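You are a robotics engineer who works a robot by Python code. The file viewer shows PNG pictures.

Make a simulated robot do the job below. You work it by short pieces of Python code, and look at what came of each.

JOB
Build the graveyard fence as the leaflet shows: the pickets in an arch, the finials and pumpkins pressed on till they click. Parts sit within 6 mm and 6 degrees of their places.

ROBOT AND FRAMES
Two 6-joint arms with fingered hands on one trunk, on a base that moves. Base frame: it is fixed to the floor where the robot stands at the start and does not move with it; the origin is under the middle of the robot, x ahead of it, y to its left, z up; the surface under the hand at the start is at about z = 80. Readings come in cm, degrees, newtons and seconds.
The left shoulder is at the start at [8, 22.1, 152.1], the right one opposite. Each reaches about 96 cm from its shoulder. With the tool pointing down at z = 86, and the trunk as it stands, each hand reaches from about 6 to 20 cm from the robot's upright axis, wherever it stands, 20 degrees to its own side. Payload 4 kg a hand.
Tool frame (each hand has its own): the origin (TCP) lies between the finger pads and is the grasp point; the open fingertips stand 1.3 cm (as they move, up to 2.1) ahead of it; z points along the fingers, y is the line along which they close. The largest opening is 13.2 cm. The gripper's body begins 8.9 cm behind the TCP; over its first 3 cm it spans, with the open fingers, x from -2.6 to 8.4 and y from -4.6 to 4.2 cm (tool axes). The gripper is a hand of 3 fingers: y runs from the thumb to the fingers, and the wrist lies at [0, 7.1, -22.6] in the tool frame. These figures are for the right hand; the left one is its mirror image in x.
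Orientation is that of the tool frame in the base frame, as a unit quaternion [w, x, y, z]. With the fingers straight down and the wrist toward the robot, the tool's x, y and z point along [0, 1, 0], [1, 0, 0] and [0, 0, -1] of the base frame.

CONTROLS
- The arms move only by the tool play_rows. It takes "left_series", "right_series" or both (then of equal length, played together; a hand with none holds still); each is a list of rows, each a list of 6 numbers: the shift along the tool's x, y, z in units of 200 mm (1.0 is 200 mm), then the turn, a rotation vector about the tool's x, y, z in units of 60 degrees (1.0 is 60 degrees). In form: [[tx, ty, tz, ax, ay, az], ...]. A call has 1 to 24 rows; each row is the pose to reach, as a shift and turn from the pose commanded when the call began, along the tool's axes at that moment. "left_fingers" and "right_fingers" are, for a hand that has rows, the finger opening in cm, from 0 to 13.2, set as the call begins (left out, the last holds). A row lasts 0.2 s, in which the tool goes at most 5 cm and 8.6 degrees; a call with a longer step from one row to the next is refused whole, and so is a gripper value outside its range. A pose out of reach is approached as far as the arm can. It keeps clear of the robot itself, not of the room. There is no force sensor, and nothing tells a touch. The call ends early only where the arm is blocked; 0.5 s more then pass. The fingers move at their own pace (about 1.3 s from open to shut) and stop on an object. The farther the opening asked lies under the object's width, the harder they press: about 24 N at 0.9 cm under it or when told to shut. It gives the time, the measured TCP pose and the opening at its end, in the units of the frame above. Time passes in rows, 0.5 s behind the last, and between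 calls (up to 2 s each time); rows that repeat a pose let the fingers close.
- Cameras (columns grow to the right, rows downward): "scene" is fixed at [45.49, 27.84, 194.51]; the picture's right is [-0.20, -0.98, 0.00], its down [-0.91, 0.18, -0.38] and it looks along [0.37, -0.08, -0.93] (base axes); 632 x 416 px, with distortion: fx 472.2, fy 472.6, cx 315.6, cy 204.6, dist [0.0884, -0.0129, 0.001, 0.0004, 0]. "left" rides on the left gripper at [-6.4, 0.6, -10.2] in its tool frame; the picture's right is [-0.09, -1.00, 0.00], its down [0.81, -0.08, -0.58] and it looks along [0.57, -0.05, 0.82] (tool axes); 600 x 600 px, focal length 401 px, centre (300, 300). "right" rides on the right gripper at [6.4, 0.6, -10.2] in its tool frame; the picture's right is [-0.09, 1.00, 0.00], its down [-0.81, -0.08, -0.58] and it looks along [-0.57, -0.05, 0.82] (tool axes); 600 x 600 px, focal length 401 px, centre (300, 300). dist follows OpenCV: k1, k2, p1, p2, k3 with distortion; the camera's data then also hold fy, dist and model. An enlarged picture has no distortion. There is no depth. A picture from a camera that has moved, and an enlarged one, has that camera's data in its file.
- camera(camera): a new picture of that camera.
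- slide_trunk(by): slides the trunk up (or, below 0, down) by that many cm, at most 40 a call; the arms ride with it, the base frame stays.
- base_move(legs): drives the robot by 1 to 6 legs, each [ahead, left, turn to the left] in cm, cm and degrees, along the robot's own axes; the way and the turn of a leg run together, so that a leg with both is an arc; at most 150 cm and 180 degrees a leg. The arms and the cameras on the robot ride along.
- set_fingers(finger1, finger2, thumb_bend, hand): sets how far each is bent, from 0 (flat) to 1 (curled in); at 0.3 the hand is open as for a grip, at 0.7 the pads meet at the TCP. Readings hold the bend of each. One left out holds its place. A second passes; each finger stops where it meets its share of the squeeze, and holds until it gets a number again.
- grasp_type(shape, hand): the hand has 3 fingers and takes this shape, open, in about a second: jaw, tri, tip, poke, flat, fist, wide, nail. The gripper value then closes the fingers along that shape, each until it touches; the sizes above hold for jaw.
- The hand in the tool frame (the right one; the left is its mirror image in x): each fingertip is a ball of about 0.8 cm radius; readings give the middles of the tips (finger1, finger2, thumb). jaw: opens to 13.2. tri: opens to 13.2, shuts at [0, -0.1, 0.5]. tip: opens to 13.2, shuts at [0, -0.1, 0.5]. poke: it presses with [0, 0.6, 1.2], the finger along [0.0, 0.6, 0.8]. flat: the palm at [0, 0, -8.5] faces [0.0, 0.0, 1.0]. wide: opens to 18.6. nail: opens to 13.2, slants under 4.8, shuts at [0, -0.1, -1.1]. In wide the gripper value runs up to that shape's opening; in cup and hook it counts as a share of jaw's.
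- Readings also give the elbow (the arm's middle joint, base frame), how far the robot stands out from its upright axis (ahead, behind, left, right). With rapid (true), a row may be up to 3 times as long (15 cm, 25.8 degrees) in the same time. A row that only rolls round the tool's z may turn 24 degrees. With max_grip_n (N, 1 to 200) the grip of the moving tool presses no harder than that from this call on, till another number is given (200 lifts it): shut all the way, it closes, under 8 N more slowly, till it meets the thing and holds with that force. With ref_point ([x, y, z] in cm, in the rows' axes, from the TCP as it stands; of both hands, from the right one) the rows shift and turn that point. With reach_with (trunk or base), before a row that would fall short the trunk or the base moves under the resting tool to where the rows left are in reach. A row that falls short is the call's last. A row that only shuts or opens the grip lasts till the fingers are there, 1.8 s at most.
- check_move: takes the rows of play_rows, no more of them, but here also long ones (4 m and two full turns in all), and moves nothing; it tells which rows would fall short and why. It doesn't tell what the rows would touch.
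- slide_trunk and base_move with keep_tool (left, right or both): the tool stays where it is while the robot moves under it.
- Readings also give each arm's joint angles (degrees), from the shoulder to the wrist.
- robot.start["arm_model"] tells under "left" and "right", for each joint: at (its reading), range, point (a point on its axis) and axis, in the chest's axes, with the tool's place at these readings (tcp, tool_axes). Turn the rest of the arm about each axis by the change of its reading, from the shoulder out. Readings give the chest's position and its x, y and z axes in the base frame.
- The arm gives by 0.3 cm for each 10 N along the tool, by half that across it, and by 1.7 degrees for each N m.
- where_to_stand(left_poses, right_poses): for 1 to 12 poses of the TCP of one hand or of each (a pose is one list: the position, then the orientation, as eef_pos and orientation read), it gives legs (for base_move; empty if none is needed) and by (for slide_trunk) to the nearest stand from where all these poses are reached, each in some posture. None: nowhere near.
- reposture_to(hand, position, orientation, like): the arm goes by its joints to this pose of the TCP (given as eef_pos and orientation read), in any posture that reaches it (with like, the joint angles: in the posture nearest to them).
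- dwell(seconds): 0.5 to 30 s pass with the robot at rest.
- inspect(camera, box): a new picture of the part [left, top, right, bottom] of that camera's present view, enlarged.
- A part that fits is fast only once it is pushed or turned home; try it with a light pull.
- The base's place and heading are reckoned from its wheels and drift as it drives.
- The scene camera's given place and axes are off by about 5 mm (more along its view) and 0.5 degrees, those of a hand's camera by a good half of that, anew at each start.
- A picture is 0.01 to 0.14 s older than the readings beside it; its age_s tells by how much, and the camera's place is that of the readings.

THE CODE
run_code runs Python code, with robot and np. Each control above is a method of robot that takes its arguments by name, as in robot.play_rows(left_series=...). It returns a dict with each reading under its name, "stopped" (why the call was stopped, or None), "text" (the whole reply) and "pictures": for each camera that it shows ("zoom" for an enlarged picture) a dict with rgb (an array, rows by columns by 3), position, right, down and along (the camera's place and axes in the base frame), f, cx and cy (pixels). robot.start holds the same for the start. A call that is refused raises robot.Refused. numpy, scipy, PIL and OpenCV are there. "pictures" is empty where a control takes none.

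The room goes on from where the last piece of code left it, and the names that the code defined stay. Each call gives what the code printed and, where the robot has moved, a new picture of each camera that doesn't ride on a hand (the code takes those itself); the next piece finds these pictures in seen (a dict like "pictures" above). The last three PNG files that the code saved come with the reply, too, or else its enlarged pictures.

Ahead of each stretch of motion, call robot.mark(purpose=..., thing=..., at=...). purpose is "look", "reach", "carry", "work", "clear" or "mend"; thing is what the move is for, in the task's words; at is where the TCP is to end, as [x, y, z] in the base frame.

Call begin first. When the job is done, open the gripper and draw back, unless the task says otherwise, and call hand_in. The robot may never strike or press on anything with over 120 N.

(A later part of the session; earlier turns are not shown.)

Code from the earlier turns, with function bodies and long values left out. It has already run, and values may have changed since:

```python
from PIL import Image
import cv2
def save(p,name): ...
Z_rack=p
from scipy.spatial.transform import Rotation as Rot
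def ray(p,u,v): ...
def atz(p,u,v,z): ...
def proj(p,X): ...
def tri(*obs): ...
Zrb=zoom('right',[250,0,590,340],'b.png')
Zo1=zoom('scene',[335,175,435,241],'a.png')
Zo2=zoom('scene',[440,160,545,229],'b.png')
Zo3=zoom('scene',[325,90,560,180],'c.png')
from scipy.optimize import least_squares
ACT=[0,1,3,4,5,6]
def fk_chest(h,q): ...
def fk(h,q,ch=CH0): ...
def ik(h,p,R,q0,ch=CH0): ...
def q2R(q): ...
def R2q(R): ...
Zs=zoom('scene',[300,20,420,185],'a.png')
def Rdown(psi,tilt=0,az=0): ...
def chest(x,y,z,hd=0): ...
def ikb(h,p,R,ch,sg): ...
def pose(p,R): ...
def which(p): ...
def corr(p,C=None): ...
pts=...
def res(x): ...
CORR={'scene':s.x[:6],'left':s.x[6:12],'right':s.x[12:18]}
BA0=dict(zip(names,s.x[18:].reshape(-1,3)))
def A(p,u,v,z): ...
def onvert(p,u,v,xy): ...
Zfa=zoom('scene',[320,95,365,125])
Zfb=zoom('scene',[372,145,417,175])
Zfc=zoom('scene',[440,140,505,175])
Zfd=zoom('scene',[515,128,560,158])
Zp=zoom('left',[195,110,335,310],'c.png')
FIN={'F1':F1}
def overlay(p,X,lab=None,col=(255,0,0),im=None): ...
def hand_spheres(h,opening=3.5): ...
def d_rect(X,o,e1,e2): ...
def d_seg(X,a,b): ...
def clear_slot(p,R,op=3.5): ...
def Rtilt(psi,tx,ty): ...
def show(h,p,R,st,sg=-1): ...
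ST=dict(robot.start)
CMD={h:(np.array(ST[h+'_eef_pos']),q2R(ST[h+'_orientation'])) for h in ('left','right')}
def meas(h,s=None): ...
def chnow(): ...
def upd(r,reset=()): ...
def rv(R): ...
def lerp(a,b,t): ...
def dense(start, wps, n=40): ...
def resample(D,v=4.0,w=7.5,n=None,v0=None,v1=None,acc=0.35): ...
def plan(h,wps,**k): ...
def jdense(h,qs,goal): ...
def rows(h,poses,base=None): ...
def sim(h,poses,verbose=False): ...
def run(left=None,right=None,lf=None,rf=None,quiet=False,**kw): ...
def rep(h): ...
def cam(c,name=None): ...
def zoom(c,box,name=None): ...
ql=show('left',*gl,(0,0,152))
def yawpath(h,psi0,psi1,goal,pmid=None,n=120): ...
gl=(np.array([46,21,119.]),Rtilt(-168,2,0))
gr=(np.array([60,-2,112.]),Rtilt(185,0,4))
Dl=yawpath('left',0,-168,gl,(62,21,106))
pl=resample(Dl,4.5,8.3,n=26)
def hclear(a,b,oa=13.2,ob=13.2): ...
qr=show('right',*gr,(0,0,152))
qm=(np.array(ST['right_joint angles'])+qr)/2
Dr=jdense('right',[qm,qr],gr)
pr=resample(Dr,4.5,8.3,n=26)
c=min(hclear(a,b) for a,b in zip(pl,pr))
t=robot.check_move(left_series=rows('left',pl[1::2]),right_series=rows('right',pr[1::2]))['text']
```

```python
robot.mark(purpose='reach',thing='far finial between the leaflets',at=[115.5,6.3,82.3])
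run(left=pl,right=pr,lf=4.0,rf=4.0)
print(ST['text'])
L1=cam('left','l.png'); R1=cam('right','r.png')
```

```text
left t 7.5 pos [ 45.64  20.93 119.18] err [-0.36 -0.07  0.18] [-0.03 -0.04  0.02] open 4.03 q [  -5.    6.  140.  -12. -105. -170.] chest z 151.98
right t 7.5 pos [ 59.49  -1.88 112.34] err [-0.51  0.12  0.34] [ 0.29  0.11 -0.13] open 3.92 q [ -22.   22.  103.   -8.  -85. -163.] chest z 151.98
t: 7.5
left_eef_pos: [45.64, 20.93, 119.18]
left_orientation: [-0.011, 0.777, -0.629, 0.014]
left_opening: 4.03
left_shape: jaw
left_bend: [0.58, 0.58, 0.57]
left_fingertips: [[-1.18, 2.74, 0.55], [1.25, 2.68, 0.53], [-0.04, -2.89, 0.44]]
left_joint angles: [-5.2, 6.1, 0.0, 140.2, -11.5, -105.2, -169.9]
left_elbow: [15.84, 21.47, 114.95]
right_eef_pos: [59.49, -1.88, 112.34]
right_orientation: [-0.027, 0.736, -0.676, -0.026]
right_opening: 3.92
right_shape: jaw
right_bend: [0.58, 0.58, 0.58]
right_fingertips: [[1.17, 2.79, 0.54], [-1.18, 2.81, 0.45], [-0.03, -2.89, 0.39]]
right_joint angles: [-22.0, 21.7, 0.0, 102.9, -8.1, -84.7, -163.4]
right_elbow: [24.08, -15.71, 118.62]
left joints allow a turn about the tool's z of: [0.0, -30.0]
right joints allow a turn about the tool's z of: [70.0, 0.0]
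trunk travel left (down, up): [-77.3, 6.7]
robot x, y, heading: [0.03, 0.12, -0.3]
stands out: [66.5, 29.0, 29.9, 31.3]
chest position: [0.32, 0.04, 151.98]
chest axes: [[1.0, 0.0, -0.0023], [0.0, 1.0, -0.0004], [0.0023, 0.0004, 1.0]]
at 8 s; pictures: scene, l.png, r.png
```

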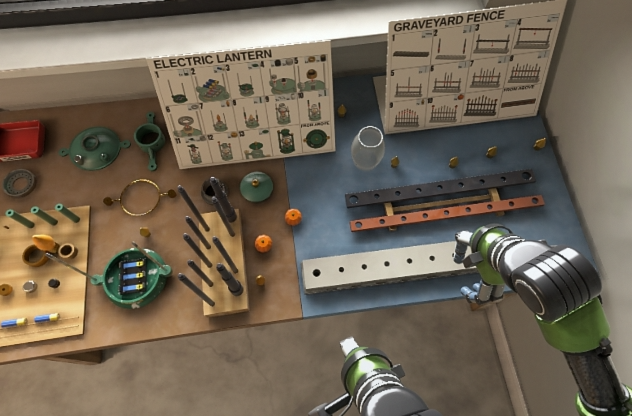

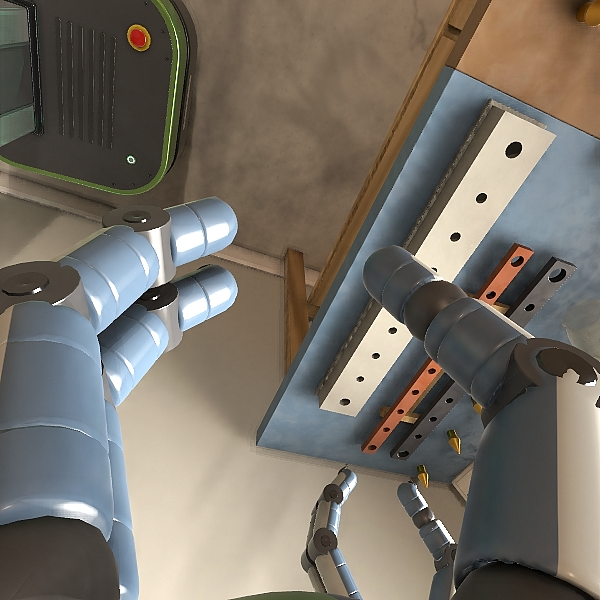

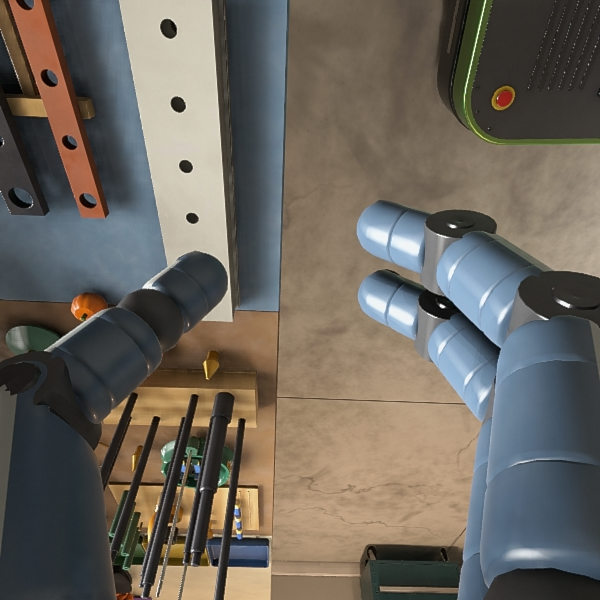

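```python
for z in (22,26,30,34): print(z,'col',A(L1,40,133,z),A(L1,33,5,z),'front',A(L1,186,60,z),A(L1,120,195,z),A(R1,468,80,z),A(R1,520,143,z))
def toolpt(p,u,v,ax,val):
    T,R=p['tcp']; o,d=ray(corr(p),u,v); o=R.T@(o-T); d=R.T@d; return o+d*(val-o[ax])/d[ax]
print('f1 joints',toolpt(R1,460,224,0,2.2),toolpt(R1,570,293,0,2.3),'tip',toolpt(R1,387,229,0,1.2),toolpt(R1,385,295,0,-1.2))
print('thumb',toolpt(R1,197,280,0,0),toolpt(R1,150,320,0,0),toolpt(R1,20,375,0,1.2))
T,R=meas('right')
im=overlay(R1,[T+R@np.array(x) for x in ST['right_fingertips']]); Image.fromarray(im).save('r.png')
Z=zoom('left',[280,450,480,600],'a.png')
S1=zoom('scene',[295,170,560,300],'b.png')
```

```text
22 col [ -7.246 -14.456  22.   ] [-7.162 12.426 22.   ] front [24.98  11.828 22.   ] [ 12.331 -25.308  22.   ] [22.068  9.897 22.   ] [ 5.94  23.816 22.   ]
26 col [ -5.349 -12.91   26.   ] [-5.269 12.971 26.   ] front [25.677 12.396 26.   ] [ 13.499 -23.357  26.   ] [23.564  9.141 26.   ] [ 8.081 22.503 26.   ]
30 col [ -3.453 -11.363  30.   ] [-3.375 13.516 30.   ] front [26.374 12.963 30.   ] [ 14.666 -21.407  30.   ] [25.06   8.386 30.   ] [10.223 21.19  30.   ]
34 col [-1.556 -9.817 34.   ] [-1.481 14.061 34.   ] front [27.07 13.53 34.  ] [ 15.834 -19.457  34.   ] [26.556  7.63  34.   ] [12.365 19.877 34.   ]
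f1 joints [ 2.2    3.861 -1.59 ] [ 2.3    4.609 -4.659] tip [1.2   2.621 0.56 ] [-1.2    2.642  0.707]
thumb [ 0.    -3.251  0.639] [ 0.    -4.156 -1.295] [ 1.2   -5.395 -4.441]
at 8 s; pictures: r.png, a.png, b.png
```

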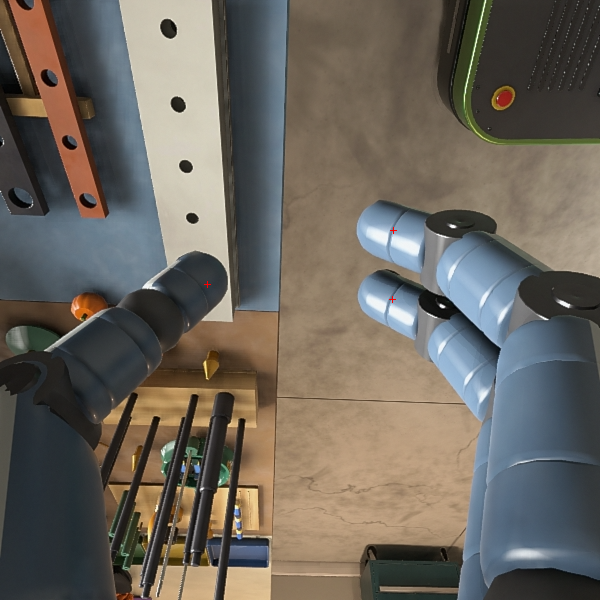

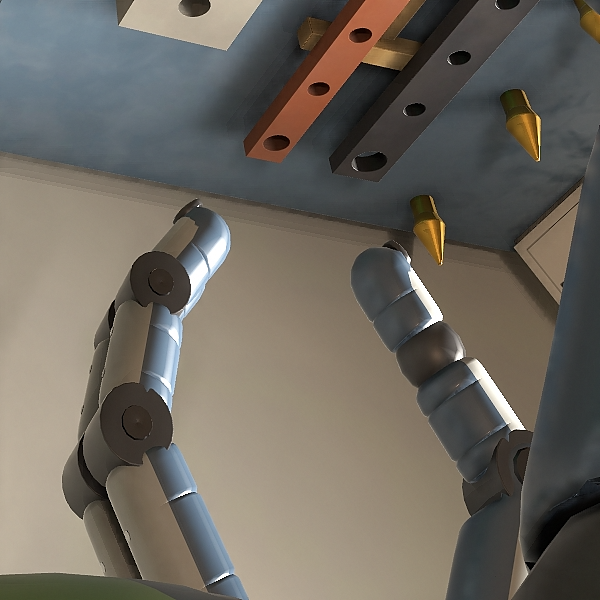

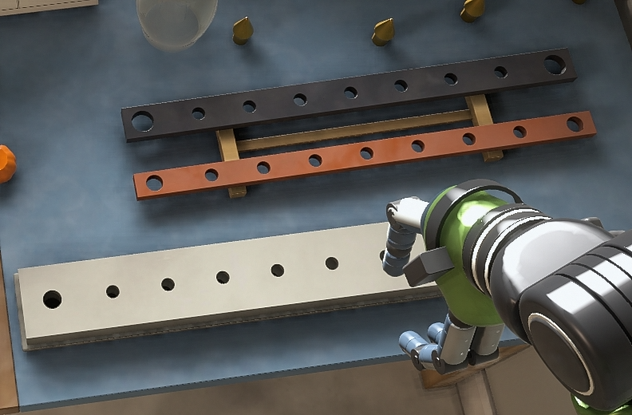

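```python
# odometry correction per stand: world = Rz(a)*(reported - c) + c + t
STAND=0; DRIFT={0:np.zeros(4)}   # dx,dy,dz,deg about pivot
PIV=np.array([75.,0,0])
def Dof(s,D=None):
    d=(D or DRIFT)[s]; R=Rot.from_euler('z',d[3],degrees=True).as_matrix(); return R,PIV-R@PIV+d[:3]
def meas(h,s=None):
    s=s or ST; R,t=Dof(STAND); return R@np.array(s[h+'_eef_pos'],float)+t,R@q2R(s[h+'_orientation'])
def chnow():
    M=np.array(ST['chest axes']).T; U,_,Vt=np.linalg.svd(M); R,t=Dof(STAND); return R@np.array(ST['chest position'])+t,R@U@Vt
def corr(p,C=None,D=None):
    C=C or CORR; w=which(p); c=C[w]
    M=np.c_[p['right'],p['down'],p['along']]
    U,_,Vt=np.linalg.svd(M); M=U@Vt
    M2=M@Rot.from_rotvec(np.radians(c[3:])).as_matrix(); pos=np.array(p['position'])+M@c[:3]
    if w!='scene':
        R,t=Dof(p.get('stand',0),D); M2=R@M2; pos=R@pos+t
    d=dict(p); d['position']=pos; d['right'],d['down'],d['along']=M2.T
    return d
def tag(p,c):
    p['cam']=c; p['stand']=STAND
    if c!='scene': p['raw']=(np.array(ST[c+'_eef_pos'],float),q2R(ST[c+'_orientation']))
    return p
def tcp_of(p):
    R,t=Dof(p['stand']); return R@p['raw'][0]+t,R@p['raw'][1]
def toolpt(p,u,v,ax,val):
    T,R=tcp_of(p); o,d=ray(corr(p),u,v); o=R.T@(o-T); d=R.T@d; return o+d*(val-o[ax])/d[ax]
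def cam(c,name=None):
    p=tag(robot.camera(camera=c)['pictures'][c],c)
    if name: save(p,name)
    return p
def zoom(c,box,name=None):
    p=tag(robot.inspect(camera=c,box=[int(round(b)) for b in box])['pictures']['zoom'],c)
    if name: save(p,name)
    return p
def sync():
    for h in ('left','right'): CMD[h]=meas(h)
def newstand():
    global STAND
    DRIFT[STAND+1]=DRIFT[STAND].copy(); STAND+=1; sync()
# dark-hole centre finder (ellipse fit on the bright/dark edge)
def hole(p,u,v,rpx,thr=None):
    g=cv2.cvtColor(p['rgb'],cv2.COLOR_RGB2GRAY).astype(np.float32)
    from scipy.ndimage import map_coordinates as mc
    for it in range(2):
        E=[]
        for a in np.linspace(0,2*np.pi,48,endpoint=False):
            rr=np.linspace(0.3*rpx,1.7*rpx,80); val=mc(g,[v+rr*np.sin(a),u+rr*np.cos(a)],order=1,mode='nearest')
            out=np.median(val[-12:]); k=len(val)-1
            while k>0 and val[k]>0.8*out: k-=1
            lo=val[max(0,k-8):k+1].min(); t=(lo+out)/2
            while k>0 and val[k]>t: k-=1
            if k<=0 or k>=len(val)-2: continue
            r=rr[k]+(rr[1]-rr[0])*(t-val[k])/(val[k+1]-val[k]+1e-6); E.append((u+r*np.cos(a),v+r*np.sin(a)))
        (u,v),(a1,a2),an=cv2.fitEllipse(np.array(E,np.float32))
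    return u,v,a1,a2
# first record base holes from this stand, for calibration
Lb=zoom('left',[420,90,570,240]); Lb2=zoom('left',[300,290,430,420]); Rb=zoom('right',[70,0,300,230])
OBS=[]
HN=['hR','h1','h2','h3','h4','h5','h6','h7','hL']
def holes_from(a,b):
    u=(b-a)/np.linalg.norm(b-a); c=(a+b)/2; L=np.linalg.norm(b-a)/2
    return dict(zip(HN,[c+u*s for s in (-L,-16.4,-10.93,-5.47,0,5.47,10.93,16.4,L)]))
HOLE=holes_from(BA0['hR'],BA0['hL'])
def addholes(p,ns,verbose=True):
    pc=corr(p)
    for n in ns:
        X=HOLE[n]; u=proj(pc,X); r=(0.9 if n in('hR','hL') else .68)*pc['f']/((X-pc['position'])@pc['along'])
        uu,vv,a1,a2=hole(p,*u,r); OBS.append((n,p,uu,vv))
        if verbose: print(n,p['cam'],np.round([uu,vv],1),'off px',np.round([uu-u[0],vv-u[1]],1),'axes',np.round(np.array([a1,a2])/r*(0.9 if n in('hR','hL') else .68),2),A(p,uu,vv,X[2]).round(2))
addholes(Lb,['hL','h7','h6']); addholes(Lb2,['hR','h1','h2','h3']); addholes(Rb,['h4','h5','h6','h7'])
addholes(S1|{'stand':0},['hL','h7','h6','h5','h4','h3'])
```

```text
hL left [374.7 239.5] off px [  8.  -10.4] axes [1.58 2.18] [71.57 22.67 84.28]
h7 left [245.5 432.3] off px [ 5.8 -7.1] axes [1.1  1.46] [71.17 16.73 84.28]
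h6 left [140.  596.7] off px [4.2 2.3] axes [1.22 2.01] [70.91 11.   84.28]
hR left [206.7 516.7] off px [ 4.7 -5.2] axes [1.2  1.83] [ 68.52 -21.79  84.28]
h1 left [277.5 410.9] off px [ 5.4 -6.4] axes [0.89 1.31] [ 68.93 -15.88  84.28]
h2 left [349.  304.4] off px [ 5.5 -6.4] axes [0.93 1.31] [ 69.3  -10.45  84.28]
h3 left [427.4 187.2] off px [ 5.7 -6.8] axes [0.97 1.32] [69.67 -5.02 84.28]
h4 right [281.6 272.2] off px [ -2.6 -15. ] axes [1.22 1.5 ] [69.98 -0.34 84.28]
h5 right [301.9 434. ] off px [ -2.4 -13. ] axes [1.17 1.41] [70.36  5.1  84.28]
h6 right [318.7 568.9] off px [ -2.3 -11.5] axes [1.11 1.36] [70.74 10.52 84.28]
Traceback (most recent call last):
  File "code24", line 71, in <module>
    addholes(Lb,['hL','h7','h6']); addholes(Lb2,['hR','h1','h2','h3']); addholes(Rb,['h4','h5','h6','h7'])
                                                                        ~~~~~~~~^^^^^^^^^^^^^^^^^^^^^^^^^^
  File "code24", line 69, in addholes
    uu,vv,a1,a2=hole(p,*u,r); OBS.append((n,p,uu,vv))
                ~~~~^^^^^^^^
  File "code24", line 55, in hole
    (u,v),(a1,a2),an=cv2.fitEllipse(np.array(E,np.float32))
                     ~~~~~~~~~~~~~~^^^^^^^^^^^^^^^^^^^^^^^^
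cv2.error: OpenCV(4.12.0) /io/opencv/modules/imgproc/src/shapedescr.cpp:356: error: (-215:Assertion failed) n >= 0 && (depth == CV_32F || depth == CV_32S) in function 'fitEllipseNoDirect'
at 8 s; pictures: 058_zoom.png, 059_zoom.png, 060_zoom.png
```

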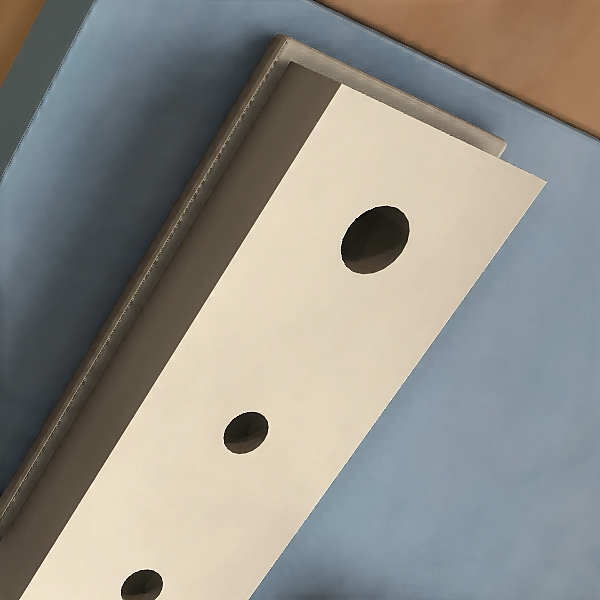

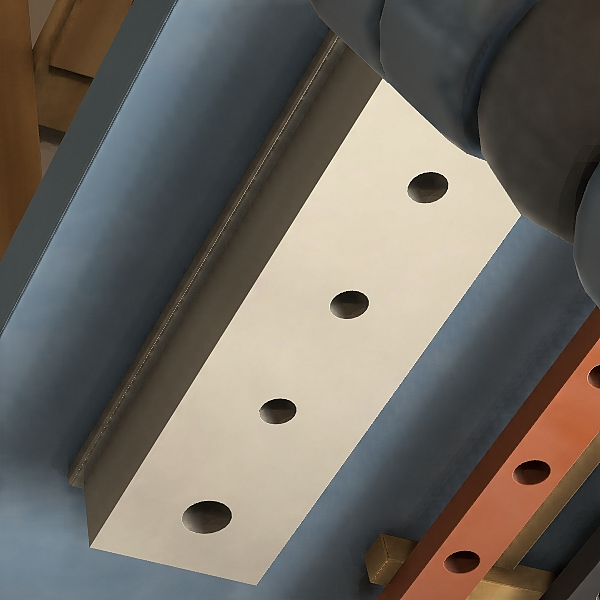

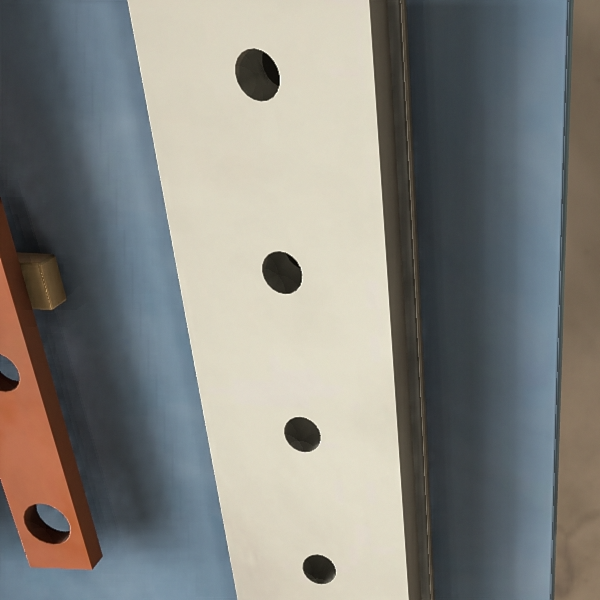

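```python
OBS=[o for o in OBS if not(o[0]=='h6' and o[1] is Lb)]
addholes(Rb,['h3']); addholes(S1,['hL','h7','h6','h5','h4','h3'])
for n,l in pts.items():
    for p,u,v in l:
        if n in HN:
            pc=corr(p); X=HOLE[n]; r=(0.9 if n in('hR','hL') else .68)*pc['f']/((X-pc['position'])@pc['along'])
            uu,vv,a1,a2=hole(p,u,v,r); print(n,which(p),np.round([uu-u,vv-v],1),np.round(np.array([a1,a2])/r*(0.9 if n in('hR','hL') else .68),2)); 
            if abs(uu-u)+abs(vv-v)<3: u,v=uu,vv
        OBS.append((n,p,u,v))
OBS+=[('cFL',Lb,546.5,182),('cNL',Lb,340,83.5),('cNR',Lb2,90,547.5),('cFR',Lb2,257,585),('o3',Lb2,604,375)][:4]
OBS+=[('o2',Lb2,531.5,471.5),('o1',Lb2,461,561.5),('o1',Zrb,433.5,412.5),('o1',S1,519.5,132),('oL',Rb,47,523.5),('oL',Zo1,151,312.5),('oR',Zrb,401,534.5),('oR',S1,574,124)]
LM=dict(BA0); LM.update(HOLE)
def bundle(verbose=True):
    global CORR,DRIFT,HOLE
    ns=sorted({o[0] for o in OBS}-set(HN)); ns=[n for n in ns if sum(o[0]==n for o in OBS)>1]
    obs=[o for o in OBS if o[0] in ns or o[0] in HN]
    st=[s for s in DRIFT if s>0]
    for n in ns:
        if n not in LM: LM[n]=atz(corr([o for o in obs if o[0]==n][0][1]),*[o for o in obs if o[0]==n][0][2:],83)
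    keys={}
    def key(p): return (which(p),)+tuple(np.round(p['position'],2))
    for o in obs:
        if which(o[1])!='scene': keys.setdefault(key(o[1]),len(keys))
    def unpack(x):
        C={'scene':x[:6],'left':x[6:12],'right':x[12:18]}; i=18
        D={0:np.zeros(4)}
        for s in st: D[s]=x[i:i+4]; i+=4
        cx,cy,cz,an,sp,L=x[i:i+6]; i+=6
        u=np.array([np.sin(an),np.cos(an),0]); X=dict(zip(HN,[np.array([cx,cy,cz])+u*s for s in (-L,-3*sp,-2*sp,-sp,0,sp,2*sp,3*sp,L)]))
        for n in ns: X[n]=x[i:i+3]; i+=3
        return C,D,X,x[i:].reshape(-1,6)
    def f(x):
        C,D,X,N=unpack(x); r=[]; cache={}
        for n,p,u,v in obs:
            if id(p) not in cache:
                w=which(p); C2=dict(C)
                if w!='scene': C2[w]=C[w]+N[keys[key(p)]]
                cache[id(p)]=corr(p,C2,D)
            r+=list((proj(cache[id(p)],X[n])-[u,v])/(0.8 if n in HN else 1.2))
        r+=list(x[:3]/[.4,.4,.7])+list(x[3:6]/.4)+list(x[6:9]/.2)+list(x[9:12]/.25)+list(x[12:15]/.2)+list(x[15:18]/.25)
        r+=list((N/[.03,.03,.03,.05,.05,.05]).ravel())
        for s in st: r+=list((D[s]-D[s-1])/[1,1,.05,1])
        r+=[(X[n][2]-X['h4'][2])/.02 for n in ('cFR','cNR','cNL','cFL')]
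        r+=[(X['rNRb'][2]-X['tcorner'][2])/.1,(X['rFR'][2]-X['rNR'][2])/.03,(X['rNL'][2]-X['rNR'][2])/.03]+[(X[n][2]-X['o2'][2])/.02 for n in ('o1','o3','oL','oR')]
        return np.array(r)
    a,b=HOLE['hR'],HOLE['hL']
    x0=np.r_[CORR['scene'],CORR['left'],CORR['right'],np.ravel([DRIFT[s] for s in st]),(a+b)/2,np.arctan2(*(b-a)[:2]),np.linalg.norm(HOLE['h5']-HOLE['h4']),np.linalg.norm(b-a)/2,np.ravel([LM[n] for n in ns]),np.zeros(6*len(keys))]
    s=least_squares(f,x0,loss='soft_l1',x_scale='jac',max_nfev=25)
    C,D,X,N=unpack(s.x); CORR={k:v.copy() for k,v in C.items()}; DRIFT={k:v.copy() for k,v in D.items()}; HOLE={n:X[n] for n in HN}; LM.update(X)
    rr=s.fun[:2*len(obs)].reshape(-1,2)
    if verbose:
        print('cost',round(s.cost,1),'n',len(obs)); print(CORR); print(DRIFT); print('pose noise max',np.abs(N).max(0))
        print('bad',[(o[0],which(o[1]),r.round(1)) for o,r in zip(obs,rr) if np.abs(r).max()>2.5])
        print({n:HOLE[n].round(2) for n in ('hR','h1','h4','h7','hL')})
bundle(); print({n:v.round(2) for n,v in LM.items() if n not in HN})
```

```text
h3 right [257.   74.4] off px [ -2.8 -17.9] axes [1.26 1.64] [69.6  -5.78 84.28]
hL scene [ 51.8 299. ] off px [-1.2 -0.3] axes [1.77 1.79] [71.58 22.48 84.28]
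h7 scene [112.3 291.1] off px [-0.6 -0.4] axes [1.25 1.28] [71.17 16.53 84.28]
h6 scene [167.5 284. ] off px [-0.6 -0.4] axes [1.24 1.3 ] [70.79 11.08 84.28]
h5 scene [222.4 276.9] off px [-0.7 -0.4] axes [1.23 1.31] [70.42  5.64 84.28]
h4 scene [277.1 269.9] off px [-0.7 -0.3] axes [1.21 1.32] [70.04  0.18 84.28]
h3 scene [331.5 262.9] off px [-0.8 -0.3] axes [1.21 1.32] [69.66 -5.26 84.28]
hR scene [-0.4 -0.4] [1.67 1.92]
hR right [-0.4 -0.2] [1.79 1.88]
h1 scene [-0.9 -0.2] [1.2  1.36]
h1 right [-0.4 -0.2] [1.29 1.56]
hL left [-0.5 -0.5] [1.81 1.94]
h7 left [-0.2 -0. ] [1.3  1.63]
h2 scene [-0.5  0.4] [1.21 1.35]
h3 scene [-0.2 -0.6] [1.22 1.33]
h6 scene [-0.5 -0.6] [1.23 1.29]
cost 265.0 n 63
{'scene': array([-0.022,  0.13 ,  0.056, -0.343, -0.045, -0.067]), 'left': array([ 0.042,  0.14 , -0.134, -0.176, -0.024,  0.164]), 'right': array([ 0.214,  0.033,  0.127, -0.07 ,  0.083, -0.055])}
{0: array([0., 0., 0., 0.])}
pose noise max [0.009 0.019 0.013 0.152 0.064 0.026]
bad [('o2', 'left', array([-57.1,  73. ])), ('o1', 'left', array([-48.4,  59.8])), ('o1', 'right', array([  0.9, -10.5])), ('o1', 'scene', array([-4.1,  1. ]))]
{'hR': array([ 68.46, -22.24,  84.26]), 'h1': array([ 68.87, -16.31,  84.26]), 'h4': array([70.01,  0.08, 84.26]), 'h7': array([71.15, 16.48, 84.26]), 'hL': array([71.56, 22.41, 84.26])}
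{'F1tip': array([72.94, 35.87, 85.09]), 'pk1': array([81.95, 33.69, 83.79]), 'knob': array([98.09, 33.09, 83.9 ]), 'rFR': array([91.48, 38.33, 83.94]), 'rNR': array([66.67, 39.62, 83.93]), 'rNL': array([67.19, 49.57, 83.93]), 'rNRb': array([66.81, 39.68, 80.18]), 'cFR': array([ 71.72, -25.47,  84.26]), 'cNR': array([ 64.8 , -24.98,  84.26]), 'o3': array([ 80.28, -18.2 ,  82.78]), 'o2': array([ 80.  , -23.65,  82.78]), 'tcorner': array([ 57.93, -43.64,  80.18]), 'cNL': array([68.28, 25.61, 84.26]), 'cFL': array([75.21, 25.12, 84.26]), 'o1': array([ 79.64, -28.58,  82.78]), 'oL': array([81.75,  9.64, 82.78]), 'oR': array([ 79.37, -35.1 ,  82.78])}
at 8 s; pictures: none, as the robot has not moved
```

```python
OBS=[o for o in OBS if not(o[0]=='o1' or (o[0]=='o2' and o[1] is Lb2))]
OBS.append(('o1',Lb2,531.5,471.5)); OBS.append(('oR',Lb2,461,561.5)); OBS=OBS[:-2]
import inspect as _i
OBS+=[('o1',S1,519.5,132),('o1',Zo2,428.5,265)]
bundle()
robot.mark(purpose='reach',thing='far finial between the leaflets',at=[115.5,6.3,82.3])
r=upd(robot.base_move(legs=[[38,2,0]])); print(r['stopped'],r['robot x, y, heading'],r['t'])
newstand(); rep('left'); rep('right')
R2=cam('right','r.png'); L2=cam('left','l.png')
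```

```text
cost 10.6 n 61
{'scene': array([-0.048,  0.113, -0.167, -0.312, -0.037,  0.026]), 'left': array([-0.002,  0.088, -0.147, -0.214, -0.055,  0.218]), 'right': array([ 0.282,  0.047,  0.178, -0.107, -0.09 ,  0.043])}
{0: array([0., 0., 0., 0.])}
pose noise max [0.005 0.006 0.004 0.01  0.018 0.023]
bad []
{'hR': array([ 68.47, -22.37,  84.08]), 'h1': array([ 68.9 , -16.41,  84.08]), 'h4': array([70.06,  0.04, 84.08]), 'h7': array([71.22, 16.48, 84.08]), 'hL': array([71.64, 22.44, 84.08])}
None [37.96, 1.7, -0.0] 10.4
left t 10.4 pos [ 83.35  22.34 119.21] err [0. 0. 0.] [0. 0. 0.] open 4.03 q [  -5.    6.  140.  -12. -105. -170.] chest z 152.17
right t 10.4 pos [ 97.04  -0.56 112.36] err [0. 0. 0.] [0. 0. 0.] open 3.92 q [ -22.   22.  103.   -8.  -85. -163.] chest z 152.17
at 10 s; pictures: scene, r.png, l.png
```

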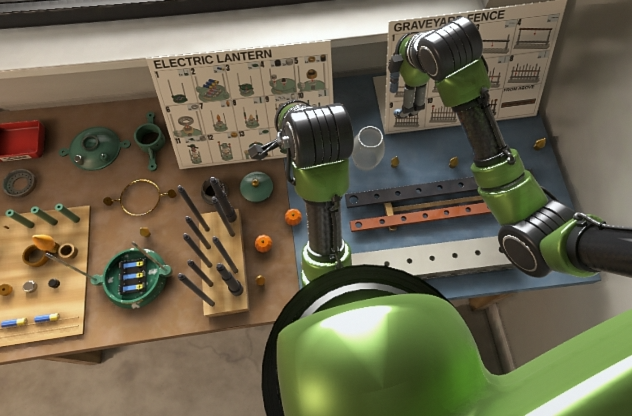

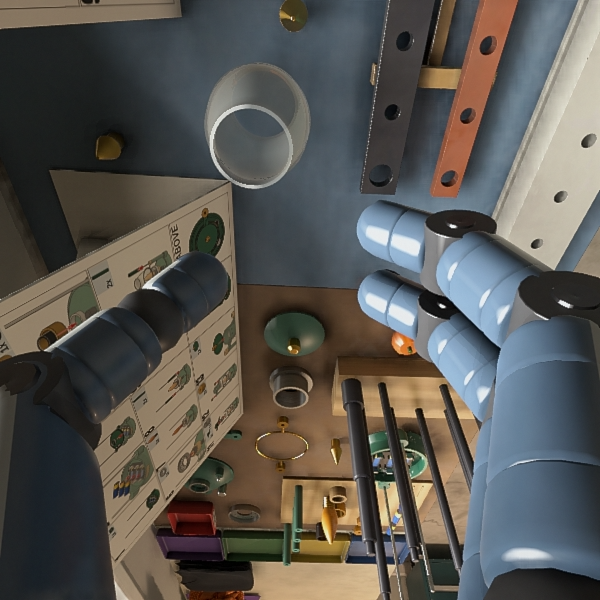

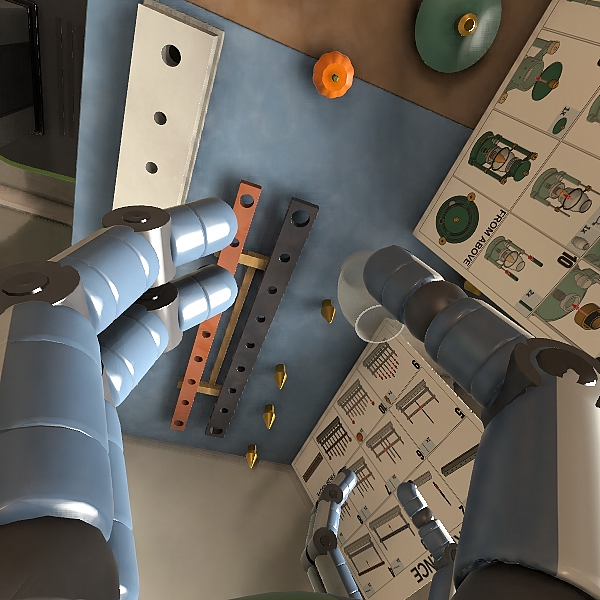

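```python
La=zoom('left',[100,0,300,200]); Ra=zoom('right',[480,110,600,270]); 
addholes(La,['hL','h7','h6']); addholes(Ra,['h5','h6','h7'])
Rc=zoom('right',[0,0,320,320],'a.png'); Rd=zoom('right',[330,0,530,200],'b.png'); Lc=zoom('left',[150,170,420,480],'c.png')
```

```text
hL left [212.8 166.5] off px [ 3.  16.3] axes [1.77 2.22] [71.79 22.02 84.08]
h7 left [180.1 354.4] off px [ 2.4 13.9] axes [1.22 1.5 ] [71.34 16.05 84.08]
h6 left [154.4 503. ] off px [ 1.9 11.7] axes [1.18 1.45] [70.94 10.58 84.08]
h5 right [557.5 115.6] off px [ 10.6 -25.2] axes [1.07 1.65] [70.45  4.91 84.08]
h6 right [454.  324.1] off px [ 10.3 -22.5] axes [1.02 1.73] [70.81 10.35 84.08]
h7 right [363.5 501.2] off px [  6.8 -18.7] axes [0.99 1.51] [71.25 15.84 84.08]
at 10 s; pictures: a.png, b.png, c.png
```

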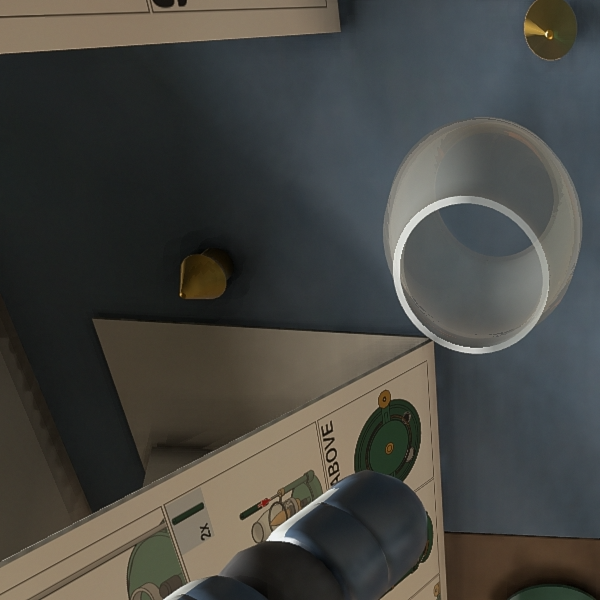

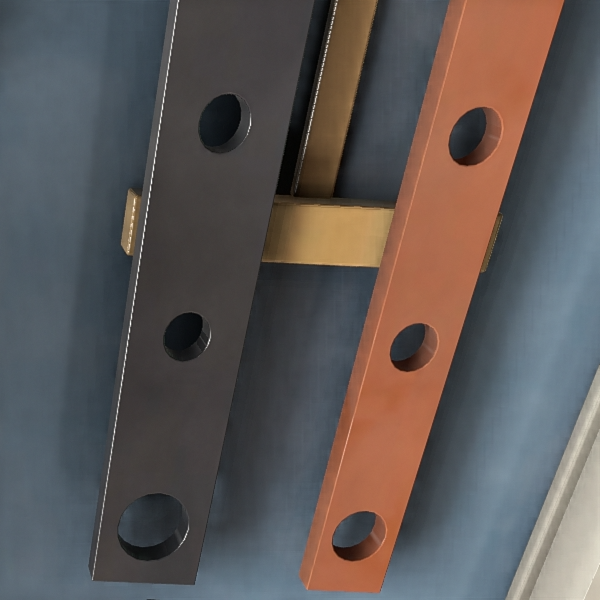

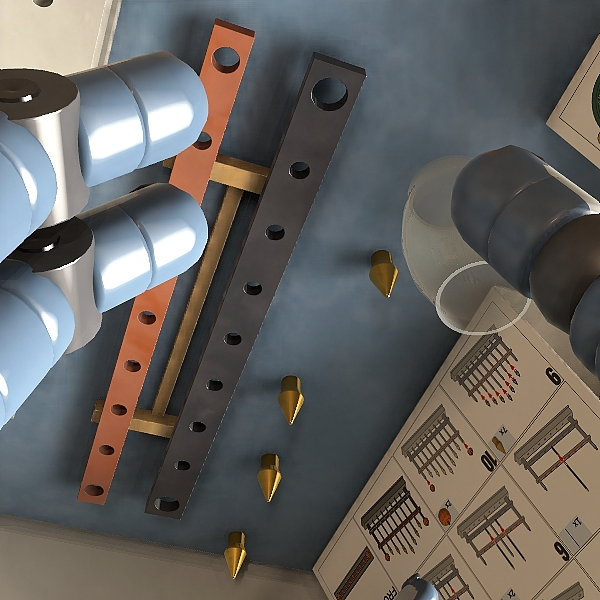

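```python
OBS+=[('oL',Rd,359,536),('oL',Lc,225.5,59),('bL',Rd,153,527),('bL',Lc,329,93.5),('bL',Zo1,120.5,153),('bR',Zo2,515.5,96),('bR',Lc,166.5,504),('oR',Lc,94.5,490),
 ('F3',Zfa,313,135),('F3',Rc,181.5,295),('F4',Zfb,346,166),('F4',Rc,549,35),('F4',Lc,388,295.5),('F5',Zfc,167,205),('F5',Lc,290.5,423),('F6',Zfc,542,106),('F6',Lc,269,499.5),('F7',Zfd,415,151),('F7',Lc,233,576),
 ('lantB',Zs,254,329),('lantB',Rc,433,341),('lantB',Lc,546,122),('fenB',Zs,381,284),('fenB',Rc,341,32),('fenB',Lc,495,285),('glass',Zo3,125,211),('glass',Rc,471,274),('glass',Lc,483,298),
 ('pk2',Zp,175,157),('pk2',Z_rack,451,129),('pk2',L2,335.5,78),('knob',L2,470,22.5)]
for n in ('F3','F4','F5','F6','F7'): LM[n]=FIN[n]
bundle(); sync(); print({n:v.round(2) for n,v in LM.items() if n not in HN})
# leaflet edge planes seen by the right camera
for nm,(u,v),(su,sv) in (('lantern edge',(0,563),(241,49)),):
    o,d=ray(corr(Rc),u,v); o2,d2=ray(corr(Rc),433,341); nrm=np.cross(d,d2)
    os_,ds=ray(corr(Zs),su,sv); print(nm,os_+ds*((o-os_)@nrm)/(ds@nrm))
o,d=ray(corr(Rc),0,53); o2,d2=ray(corr(Rc),341,32); nrm=np.cross(d,d2); os_,ds=ray(corr(Zs),387,4); print('fence edge',os_+ds*((o-os_)@nrm)/(ds@nrm))
print(A(Zs,241,49,107),A(Zs,387,4,107))
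```

```text
cost 119.8 n 99
{'scene': array([-0.045,  0.108, -0.183, -0.309, -0.037,  0.039]), 'left': array([-0.007,  0.085, -0.16 , -0.217, -0.064,  0.233]), 'right': array([ 0.279,  0.051,  0.205, -0.127, -0.108,  0.088])}
{0: array([0., 0., 0., 0.]), 1: array([-0.031,  0.406,  0.006,  0.13 ])}
pose noise max [0.01  0.018 0.057 0.15  0.038 0.019]
bad [('fenB', 'left', array([-2.2,  2.6])), ('glass', 'scene', array([0.4, 4.7])), ('glass', 'right', array([-25.3, -40.8])), ('glass', 'left', array([  4.6, -18.5])), ('pk2', 'left', array([ 3. , -1.6]))]
{'hR': array([ 68.47, -22.38,  84.08]), 'h1': array([ 68.89, -16.41,  84.08]), 'h4': array([70.06,  0.03, 84.08]), 'h7': array([71.22, 16.46, 84.08]), 'hL': array([71.65, 22.43, 84.08])}
{'F1tip': array([73.04, 35.92, 85.03]), 'pk1': array([82.08, 33.73, 83.73]), 'knob': array([98.28, 33.14, 83.82]), 'rFR': array([91.63, 38.35, 83.91]), 'rNR': array([66.76, 39.68, 83.91]), 'rNL': array([67.29, 49.67, 83.91]), 'rNRb': array([66.9 , 39.75, 80.13]), 'cFR': array([ 71.73, -25.63,  84.08]), 'cNR': array([ 64.79, -25.11,  84.08]), 'o3': array([ 80.31, -18.35,  82.68]), 'o2': array([ 80.  , -23.83,  82.68]), 'tcorner': array([ 57.82, -43.74,  80.13]), 'cNL': array([68.34, 25.66, 84.08]), 'cFL': array([75.32, 25.15, 84.08]), 'o1': array([ 79.63, -29.25,  82.68]), 'oL': array([81.84,  9.57, 82.68]), 'oR': array([ 79.34, -35.29,  82.68]), 'F3': array([115.7 ,   6.23,  84.88]), 'F4': array([97.29, -4.08, 84.94]), 'F5': array([ 93.99, -19.16,  85.05]), 'F6': array([ 94.85, -29.76,  84.97]), 'F7': array([ 94.57, -42.69,  84.94]), 'bL': array([88.81,  9.18, 82.66]), 'bR': array([ 86.23, -35.5 ,  82.97]), 'fenB': array([106.68,  -4.  ,  81.01]), 'glass': array([101.96,   2.08,  88.61]), 'lantB': array([104.35,  10.5 ,  80.71]), 'pk2': array([87.95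, 25.43, 83.12])}
lantern edge [119.564   9.328 106.349]
fence edge [121.958  -5.123 106.355]
[119.016   9.465 107.   ] [121.398  -4.881 107.   ]
at 10 s; pictures: none, as the robot has not moved
```

```python
OBS=[o for o in OBS if not(o[0]=='glass' or (o[0] in('pk2','fenB') and o[1].get('stand',0)==1 and which(o[1])=='left'))]
bundle(False); sync(); print(DRIFT,CORR)
def T3(*obs): return tri(*[(corr(p),u,v) for p,u,v in obs])
print('glass',T3((Zo3,125,211),(Rc,471,274)),T3((Lc,483,298),(Rc,471,274)),T3((Zs,342.5,291.5),(Rc,471,274)))
print(LM['F3'],A(Rc,212,268,80.1))
r=upd(robot.slide_trunk(by=-23,keep_tool='right')); print(r['stopped']); sync(); rep('left'); rep('right')
LF1=(np.array([104.0,10.5,80]),np.array([3.3,41.9,0]),np.array([15.6,-1.2,26.4]))
LF2=(np.array([106.3,-4.0,80]),np.array([-2.9,-41.9,0]),np.array([15.7,-1.15,26.4]))
def hand_spheres(h,opening=3.5):
    g=opening/2+0.8; S=[]
    for x,sg in ((1.2,1),(-1.2,1),(0,-1)):
        e=0.4 if sg<0 else 0
        a=np.array([x,sg*g,0.5]); b=np.array([x*1.1,sg*(0.72*g+1.95+e),-1.6]); m=np.array([x*1.15,sg*(0.45*g+3.5+e),-4.6]); c=np.array([x*1.15,sg*3.0,-9.3])
        for t in (0,.5): S.append((*(a+(b-a)*t),0.85))
        for t in (0,.33,.66): S.append((*(b+(m-b)*t),1.0))
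        for t in (0,.33,.66,1): S.append((*(m+(c-m)*t),1.2+0.2*t))
    S+=[(0,1.6,-10.8,2.8),(0,-1.8,-10.8,2.8),(0,0,-12.3,3.7),(0,1,-15,3.3),(0,2.5,-17.2,3.3),(0,4.5,-19.7,3.5),(0,7.1,-22.6,5.0),(7.0,.6,-11,1.5),(5,.6,-11.5,1.0),(6.5,.6,-13,0.8)]
    S=np.array(S,float)
    if h=='left': S[:,0]*=-1
    return S
G3=np.r_[LM['F3'][:2],81.35]
for psi in (186,190,192):
    for ty in (3,4,5,6):
        R=Rtilt(psi,0,ty); p=G3-0.5*R[:,2]; q,e=ik('right',p,R,ST['right_joint angles'],chnow()); print(psi,ty,clear_slot(p,R,4).round(1),q[ACT].round(0),round(e,2))
```

```text
{0: array([0., 0., 0., 0.]), 1: array([0.012, 0.46 , 0.009, 0.102])} {'scene': array([ 0.035,  0.138, -0.32 , -0.279, -0.082,  0.101]), 'left': array([-0.041,  0.1  , -0.168, -0.193, -0.06 ,  0.25 ]), 'right': array([ 0.246,  0.029,  0.19 , -0.171, -0.131,  0.188])}
glass (array([100.507,   2.827,  92.338]), [0.07, 0.07]) (array([100.484,   2.813,  92.278]), [0.03, 0.03]) (array([100.536,   2.856,  92.311]), [0.1, 0.1])
[115.889   6.172  84.682] [116.06    6.322  80.1  ]
None
left t 14.4 pos [83.473 22.845 96.239] err [0. 0. 0.] [0. 0. 0.] open 4.03 q [  -5.    6.  140.  -12. -105. -170.] chest z 128.9
right t 14.4 pos [ 97.223  -0.07  112.319] err [0. 0. 0.] [0. 0. 0.] open 3.92 q [ -22.   46.  109.   -9. -114. -168.] chest z 128.9
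186 3 [1.1 2.1 5.7 3.1] [ -21.   64.   12.  -12.  -37. -157.] 0.0
186 4 [1.4 2.  5.7 3.1] [ -21.   61.   19.  -10.  -40. -158.] 0.0
186 5 [1.7 1.9 5.7 3.1] [ -20.   60.   21.   -8.  -41. -159.] 0.0
186 6 [1.9 1.8 5.7 3.1] [ -20.   59.   23.   -7.  -42. -160.] 0.0
190 3 [1.2 2.4 5.9 3.1] [ -21.   61.   18.   -7.  -39. -164.] 0.0
190 4 [1.5 2.3 5.8 3.1] [ -20.   60.   21.   -6.  -40. -165.] 0.0
190 5 [1.7 2.2 5.8 3.1] [ -20.   59.   23.   -4.  -41. -166.] 0.0
190 6 [2.  2.1 5.8 3.1] [ -20.   58.   25.   -3.  -41. -167.] 0.0
192 3 [1.2 2.5 5.8 3.1] [ -20.   61.   19.   -5.  -39. -168.] 0.0
192 4 [1.5 2.4 5.8 3.1] [ -20.   60.   21.   -4.  -40. -169.] 0.0
192 5 [1.8 2.3 5.7 3.1] [ -20.   59.   23.   -2.  -41. -169.] 0.0
192 6 [2.  2.3 5.7 3.1] [ -20.   58.   25.   -1.  -41. -170.] 0.0
at 14 s; pictures: scene
```

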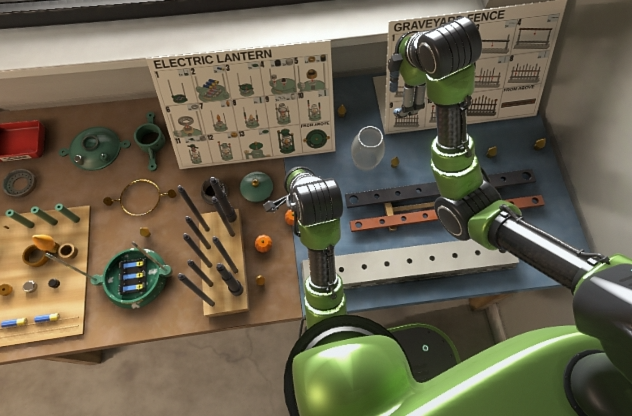

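```python
R3=Rtilt(189,1.5,5); pg=G3-0.5*R3[:,2]; pre=pg+[0,0,5.2]
pr=plan('right',[((110,5.3,104),R3,8),((115.6,5.9,93),R3,4),(pre,R3)],v=3.5,v1=(1.5,4))
C=np.array([clear_slot(p,R,4) for p,R in pr]); print(C.min(0).round(1)); e,_=sim('right',pr+[(pg,R3)])
t=robot.check_move(right_series=rows('right',pr+[(pg,R3)]))['text']; print(t)
if C.min()>1.2 and 'short' not in t:
    run(right=pr); sync()
    R3p=cam('right','r.png'); R3z=zoom('right',[200,100,400,300],'a.png')
```

```text
[0.8 1.4 5.8 0.5]
right 15 rows; maxerr 0.0 min [ -22.   46.   29.   -8. -112. -168.] max [ -20.   56.  106.   -4.  -42. -164.] maxstep 13.0
every row is in reach
right fingertips at the last pose, as now bent (base frame): [[113.4, 4.2, 81.1], [113.0, 6.5, 81.3], [118.8, 6.2, 81.6]]
at 14 s; pictures: scene
```

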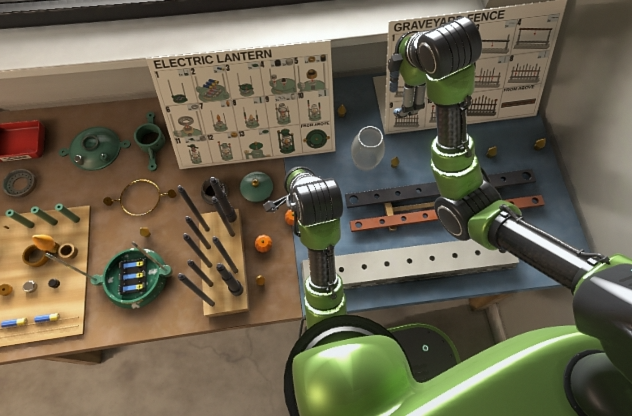

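```python
best=[]
for x1,z1 in ((108,103),(109,101),(110,99)):
  for y1 in (4.4,4.9,5.3):
    for x2,z2 in ((112.5,93),(113.5,92),(114,90)):
      for y2 in (5.2,5.5,5.8):
        D=dense(CMD['right'],[((x1,y1,z1),R3,8),((x2,y2,z2),R3,4),(pre,R3)],n=12)
        C=np.array([clear_slot(p,R,4) for p,R in D]).min(0); best.append((min(C[0],C[1],C[2]-1,C[3]-1),(x1,y1,z1),(x2,y2,z2),C.round(1)))
best.sort(key=lambda a:-a[0]); [print(b) for b in best[:6]]
print(clear_slot(pre,R3,4))
```

```text
(np.float64(0.476579791887179), (108, 4.4, 103), (112.5, 5.2, 93), array([0.8, 1.4, 4.5, 1.5]))
(np.float64(0.476579791887179), (108, 4.4, 103), (112.5, 5.5, 93), array([0.8, 1.4, 4.5, 1.5]))
(np.float64(0.476579791887179), (108, 4.4, 103), (112.5, 5.8, 93), array([0.8, 1.4, 4.5, 1.5]))
(np.float64(0.476579791887179), (108, 4.4, 103), (113.5, 5.2, 92), array([0.8, 1.4, 4.8, 1.5]))
(np.float64(0.476579791887179), (108, 4.4, 103), (113.5, 5.5, 92), array([0.8, 1.4, 4.8, 1.5]))
(np.float64(0.476579791887179), (108, 4.4, 103), (113.5, 5.8, 92), array([0.8, 1.4, 4.8, 1.5]))
[0.762 1.371 5.765 1.477]
at 14 s; pictures: none, as the robot has not moved
```

```python
R3=Rtilt(190,1.5,5); pg=G3-0.5*R3[:,2]; pre=pg+[-0.5,-0.25,4.8]
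pr=plan('right',[((108.5,5.2,102),R3,8),((113.3,5.7,92),R3,4),(pre,R3)],v=3.2,v1=(1.5,4))
C=np.array([clear_slot(p,R,4) for p,R in pr]); print(C.min(0).round(1)); e,_=sim('right',pr+[(pg,R3)])
if C.min()>0.9 and e<0.1:
    run(right=pr); sync()
    R3p=cam('right','r.png'); R3z=zoom('right',[200,100,400,300],'a.png')
```

```text
[1.  1.1 4.7 2. ]
right 15 rows; maxerr 0.0 min [ -22.   45.   29.   -8. -112. -168.] max [ -20.   56.  106.   -4.  -42. -166.] maxstep 15.0
right t 17.6 pos [115.453   5.882  86.659] err [0.08 0.   0.01] [-0.07  0.07 -0.07] open 3.93 q [ -20.   51.   46.   -4.  -55. -167.] chest z 128.91
at 18 s; pictures: scene, r.png, a.png
```

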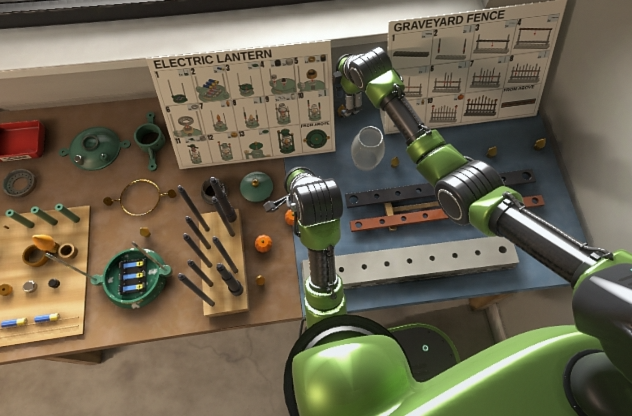

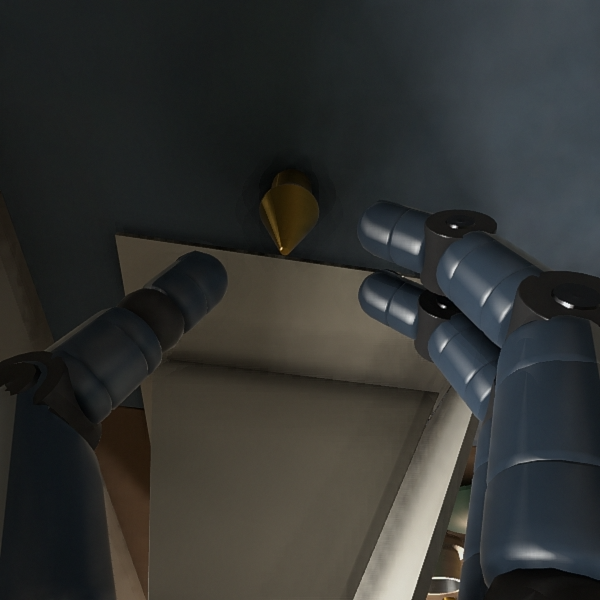

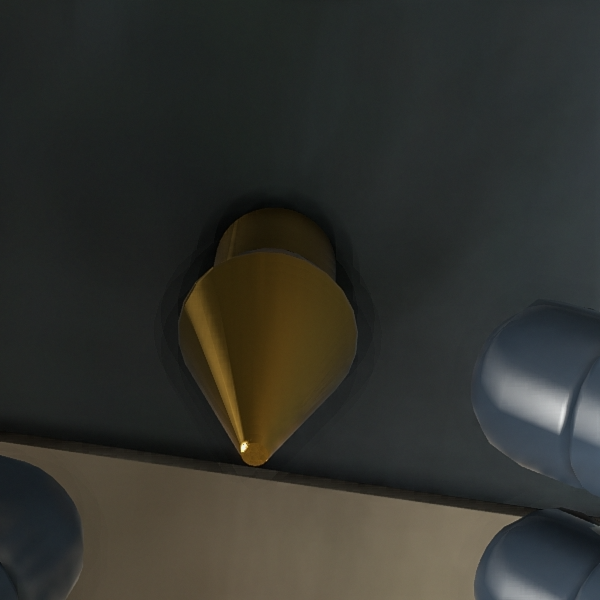

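```python
X,e=T3((R3z,253.5,453),(Rc,181.5,295),(Zfa,313,135)); print(X,e, T3((R3z,253.5,453),(Rc,181.5,295)))
print(A(R3z,253.5,453,84.85),A(R3z,253.5,453,85.0))
def circ(c,ax,r,n=48):
    ax=np.array(ax,float)/np.linalg.norm(ax); a=np.cross(ax,[1,0.3,0.1]); a/=np.linalg.norm(a); b=np.cross(ax,a)
    return [np.array(c)+r*(np.cos(t)*a+np.sin(t)*b) for t in np.linspace(0,2*np.pi,n,endpoint=False)]
def draw(p,circles,im=None,col=(255,0,0),gain=1.0):
    im=np.clip(p['rgb'].astype(float)*gain,0,255).astype(np.uint8) if im is None else im; pc=corr(p)
    for c in circles:
        u=np.array([proj(pc,x) for x in circ(*c)])
        for a in u[::1]: 
            if np.abs(a).max()<3000: cv2.circle(im,(int(round(a[0])),int(round(a[1]))),1,col,-1)
    return im
B=np.r_[X[:2],80.1]; up=np.array([0,0,1.])
Image.fromarray(draw(R3z,[(B,up,.8),(B+up*1.2,up,.8),(B+up*2.1,up,1.1),(B+up*4.85,up,.12)],gain=2.5)).save('a.png')
Image.fromarray(np.clip(R3z['rgb']*3.0,0,255).astype(np.uint8)).save('b.png')
```

```text
[115.721   6.169  84.942] [0.07, 0.11, 0.05] (array([115.662,   6.037,  85.153]), [0.07, 0.07])
[115.7     6.306  84.85 ] [115.697   6.208  85.   ]
at 18 s; pictures: a.png, b.png
```

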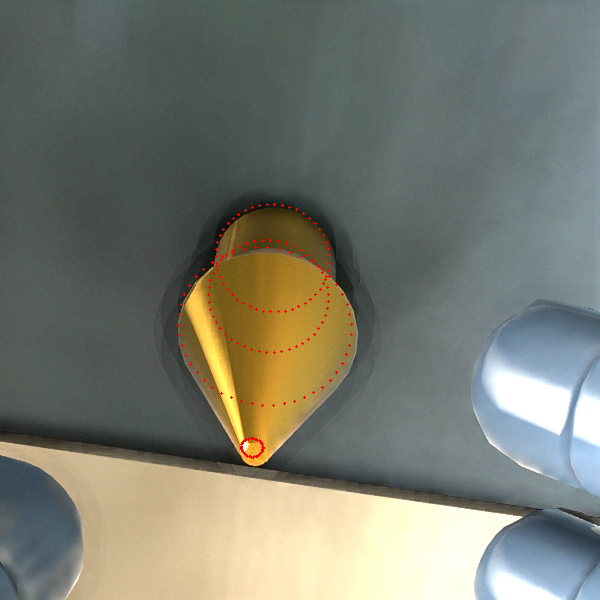

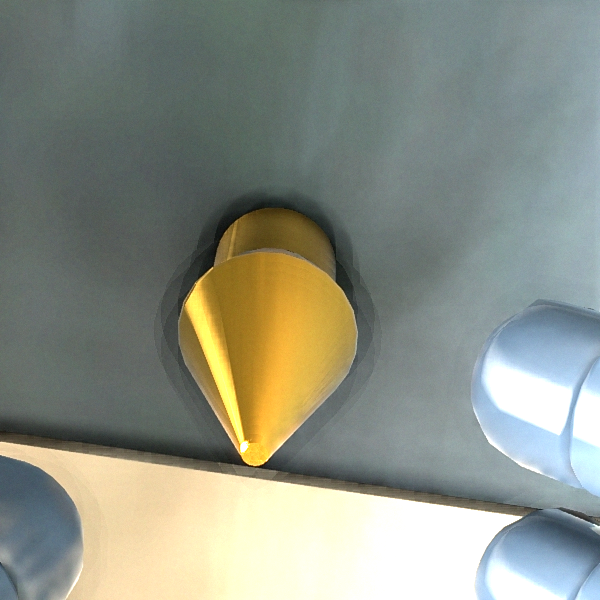

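```python
G3=np.array([115.70,6.24,81.35]); pg=G3-0.5*R3[:,2]-0.22*R3[:,1]
pr=plan('right',[(pg+[0,-0.05,2.5],R3,1),(pg,R3)],v=1.5)
run(right=pr)
run(right=[CMD['right']],rf=0,max_grip_n=7); print(ST['right_fingertips'])
R3g=zoom('right',[180,130,420,370],'a.png'); Image.fromarray(np.clip(R3g['rgb']*2.2,0,255).astype(np.uint8)).save('a.png')
```

```text
right t 19.0 pos [115.862   6.423  82.019] err [-0.04  0.19  0.16] [-0.07  0.07 -0.07] open 3.93 q [ -20.   55.   32.   -5.  -44. -166.] chest z 128.91
right t 20.8 pos [115.862   6.423  82.019] err [-0.04  0.19  0.16] [-0.07  0.07 -0.07] open 0.94 q [ -20.   54.   32.   -5.  -44. -166.] chest z 128.91
[[1.17, 1.26, 0.55], [-1.25, 0.82, 0.5], [0.0, -1.56, 0.42]]
at 21 s; pictures: scene, a.png
```

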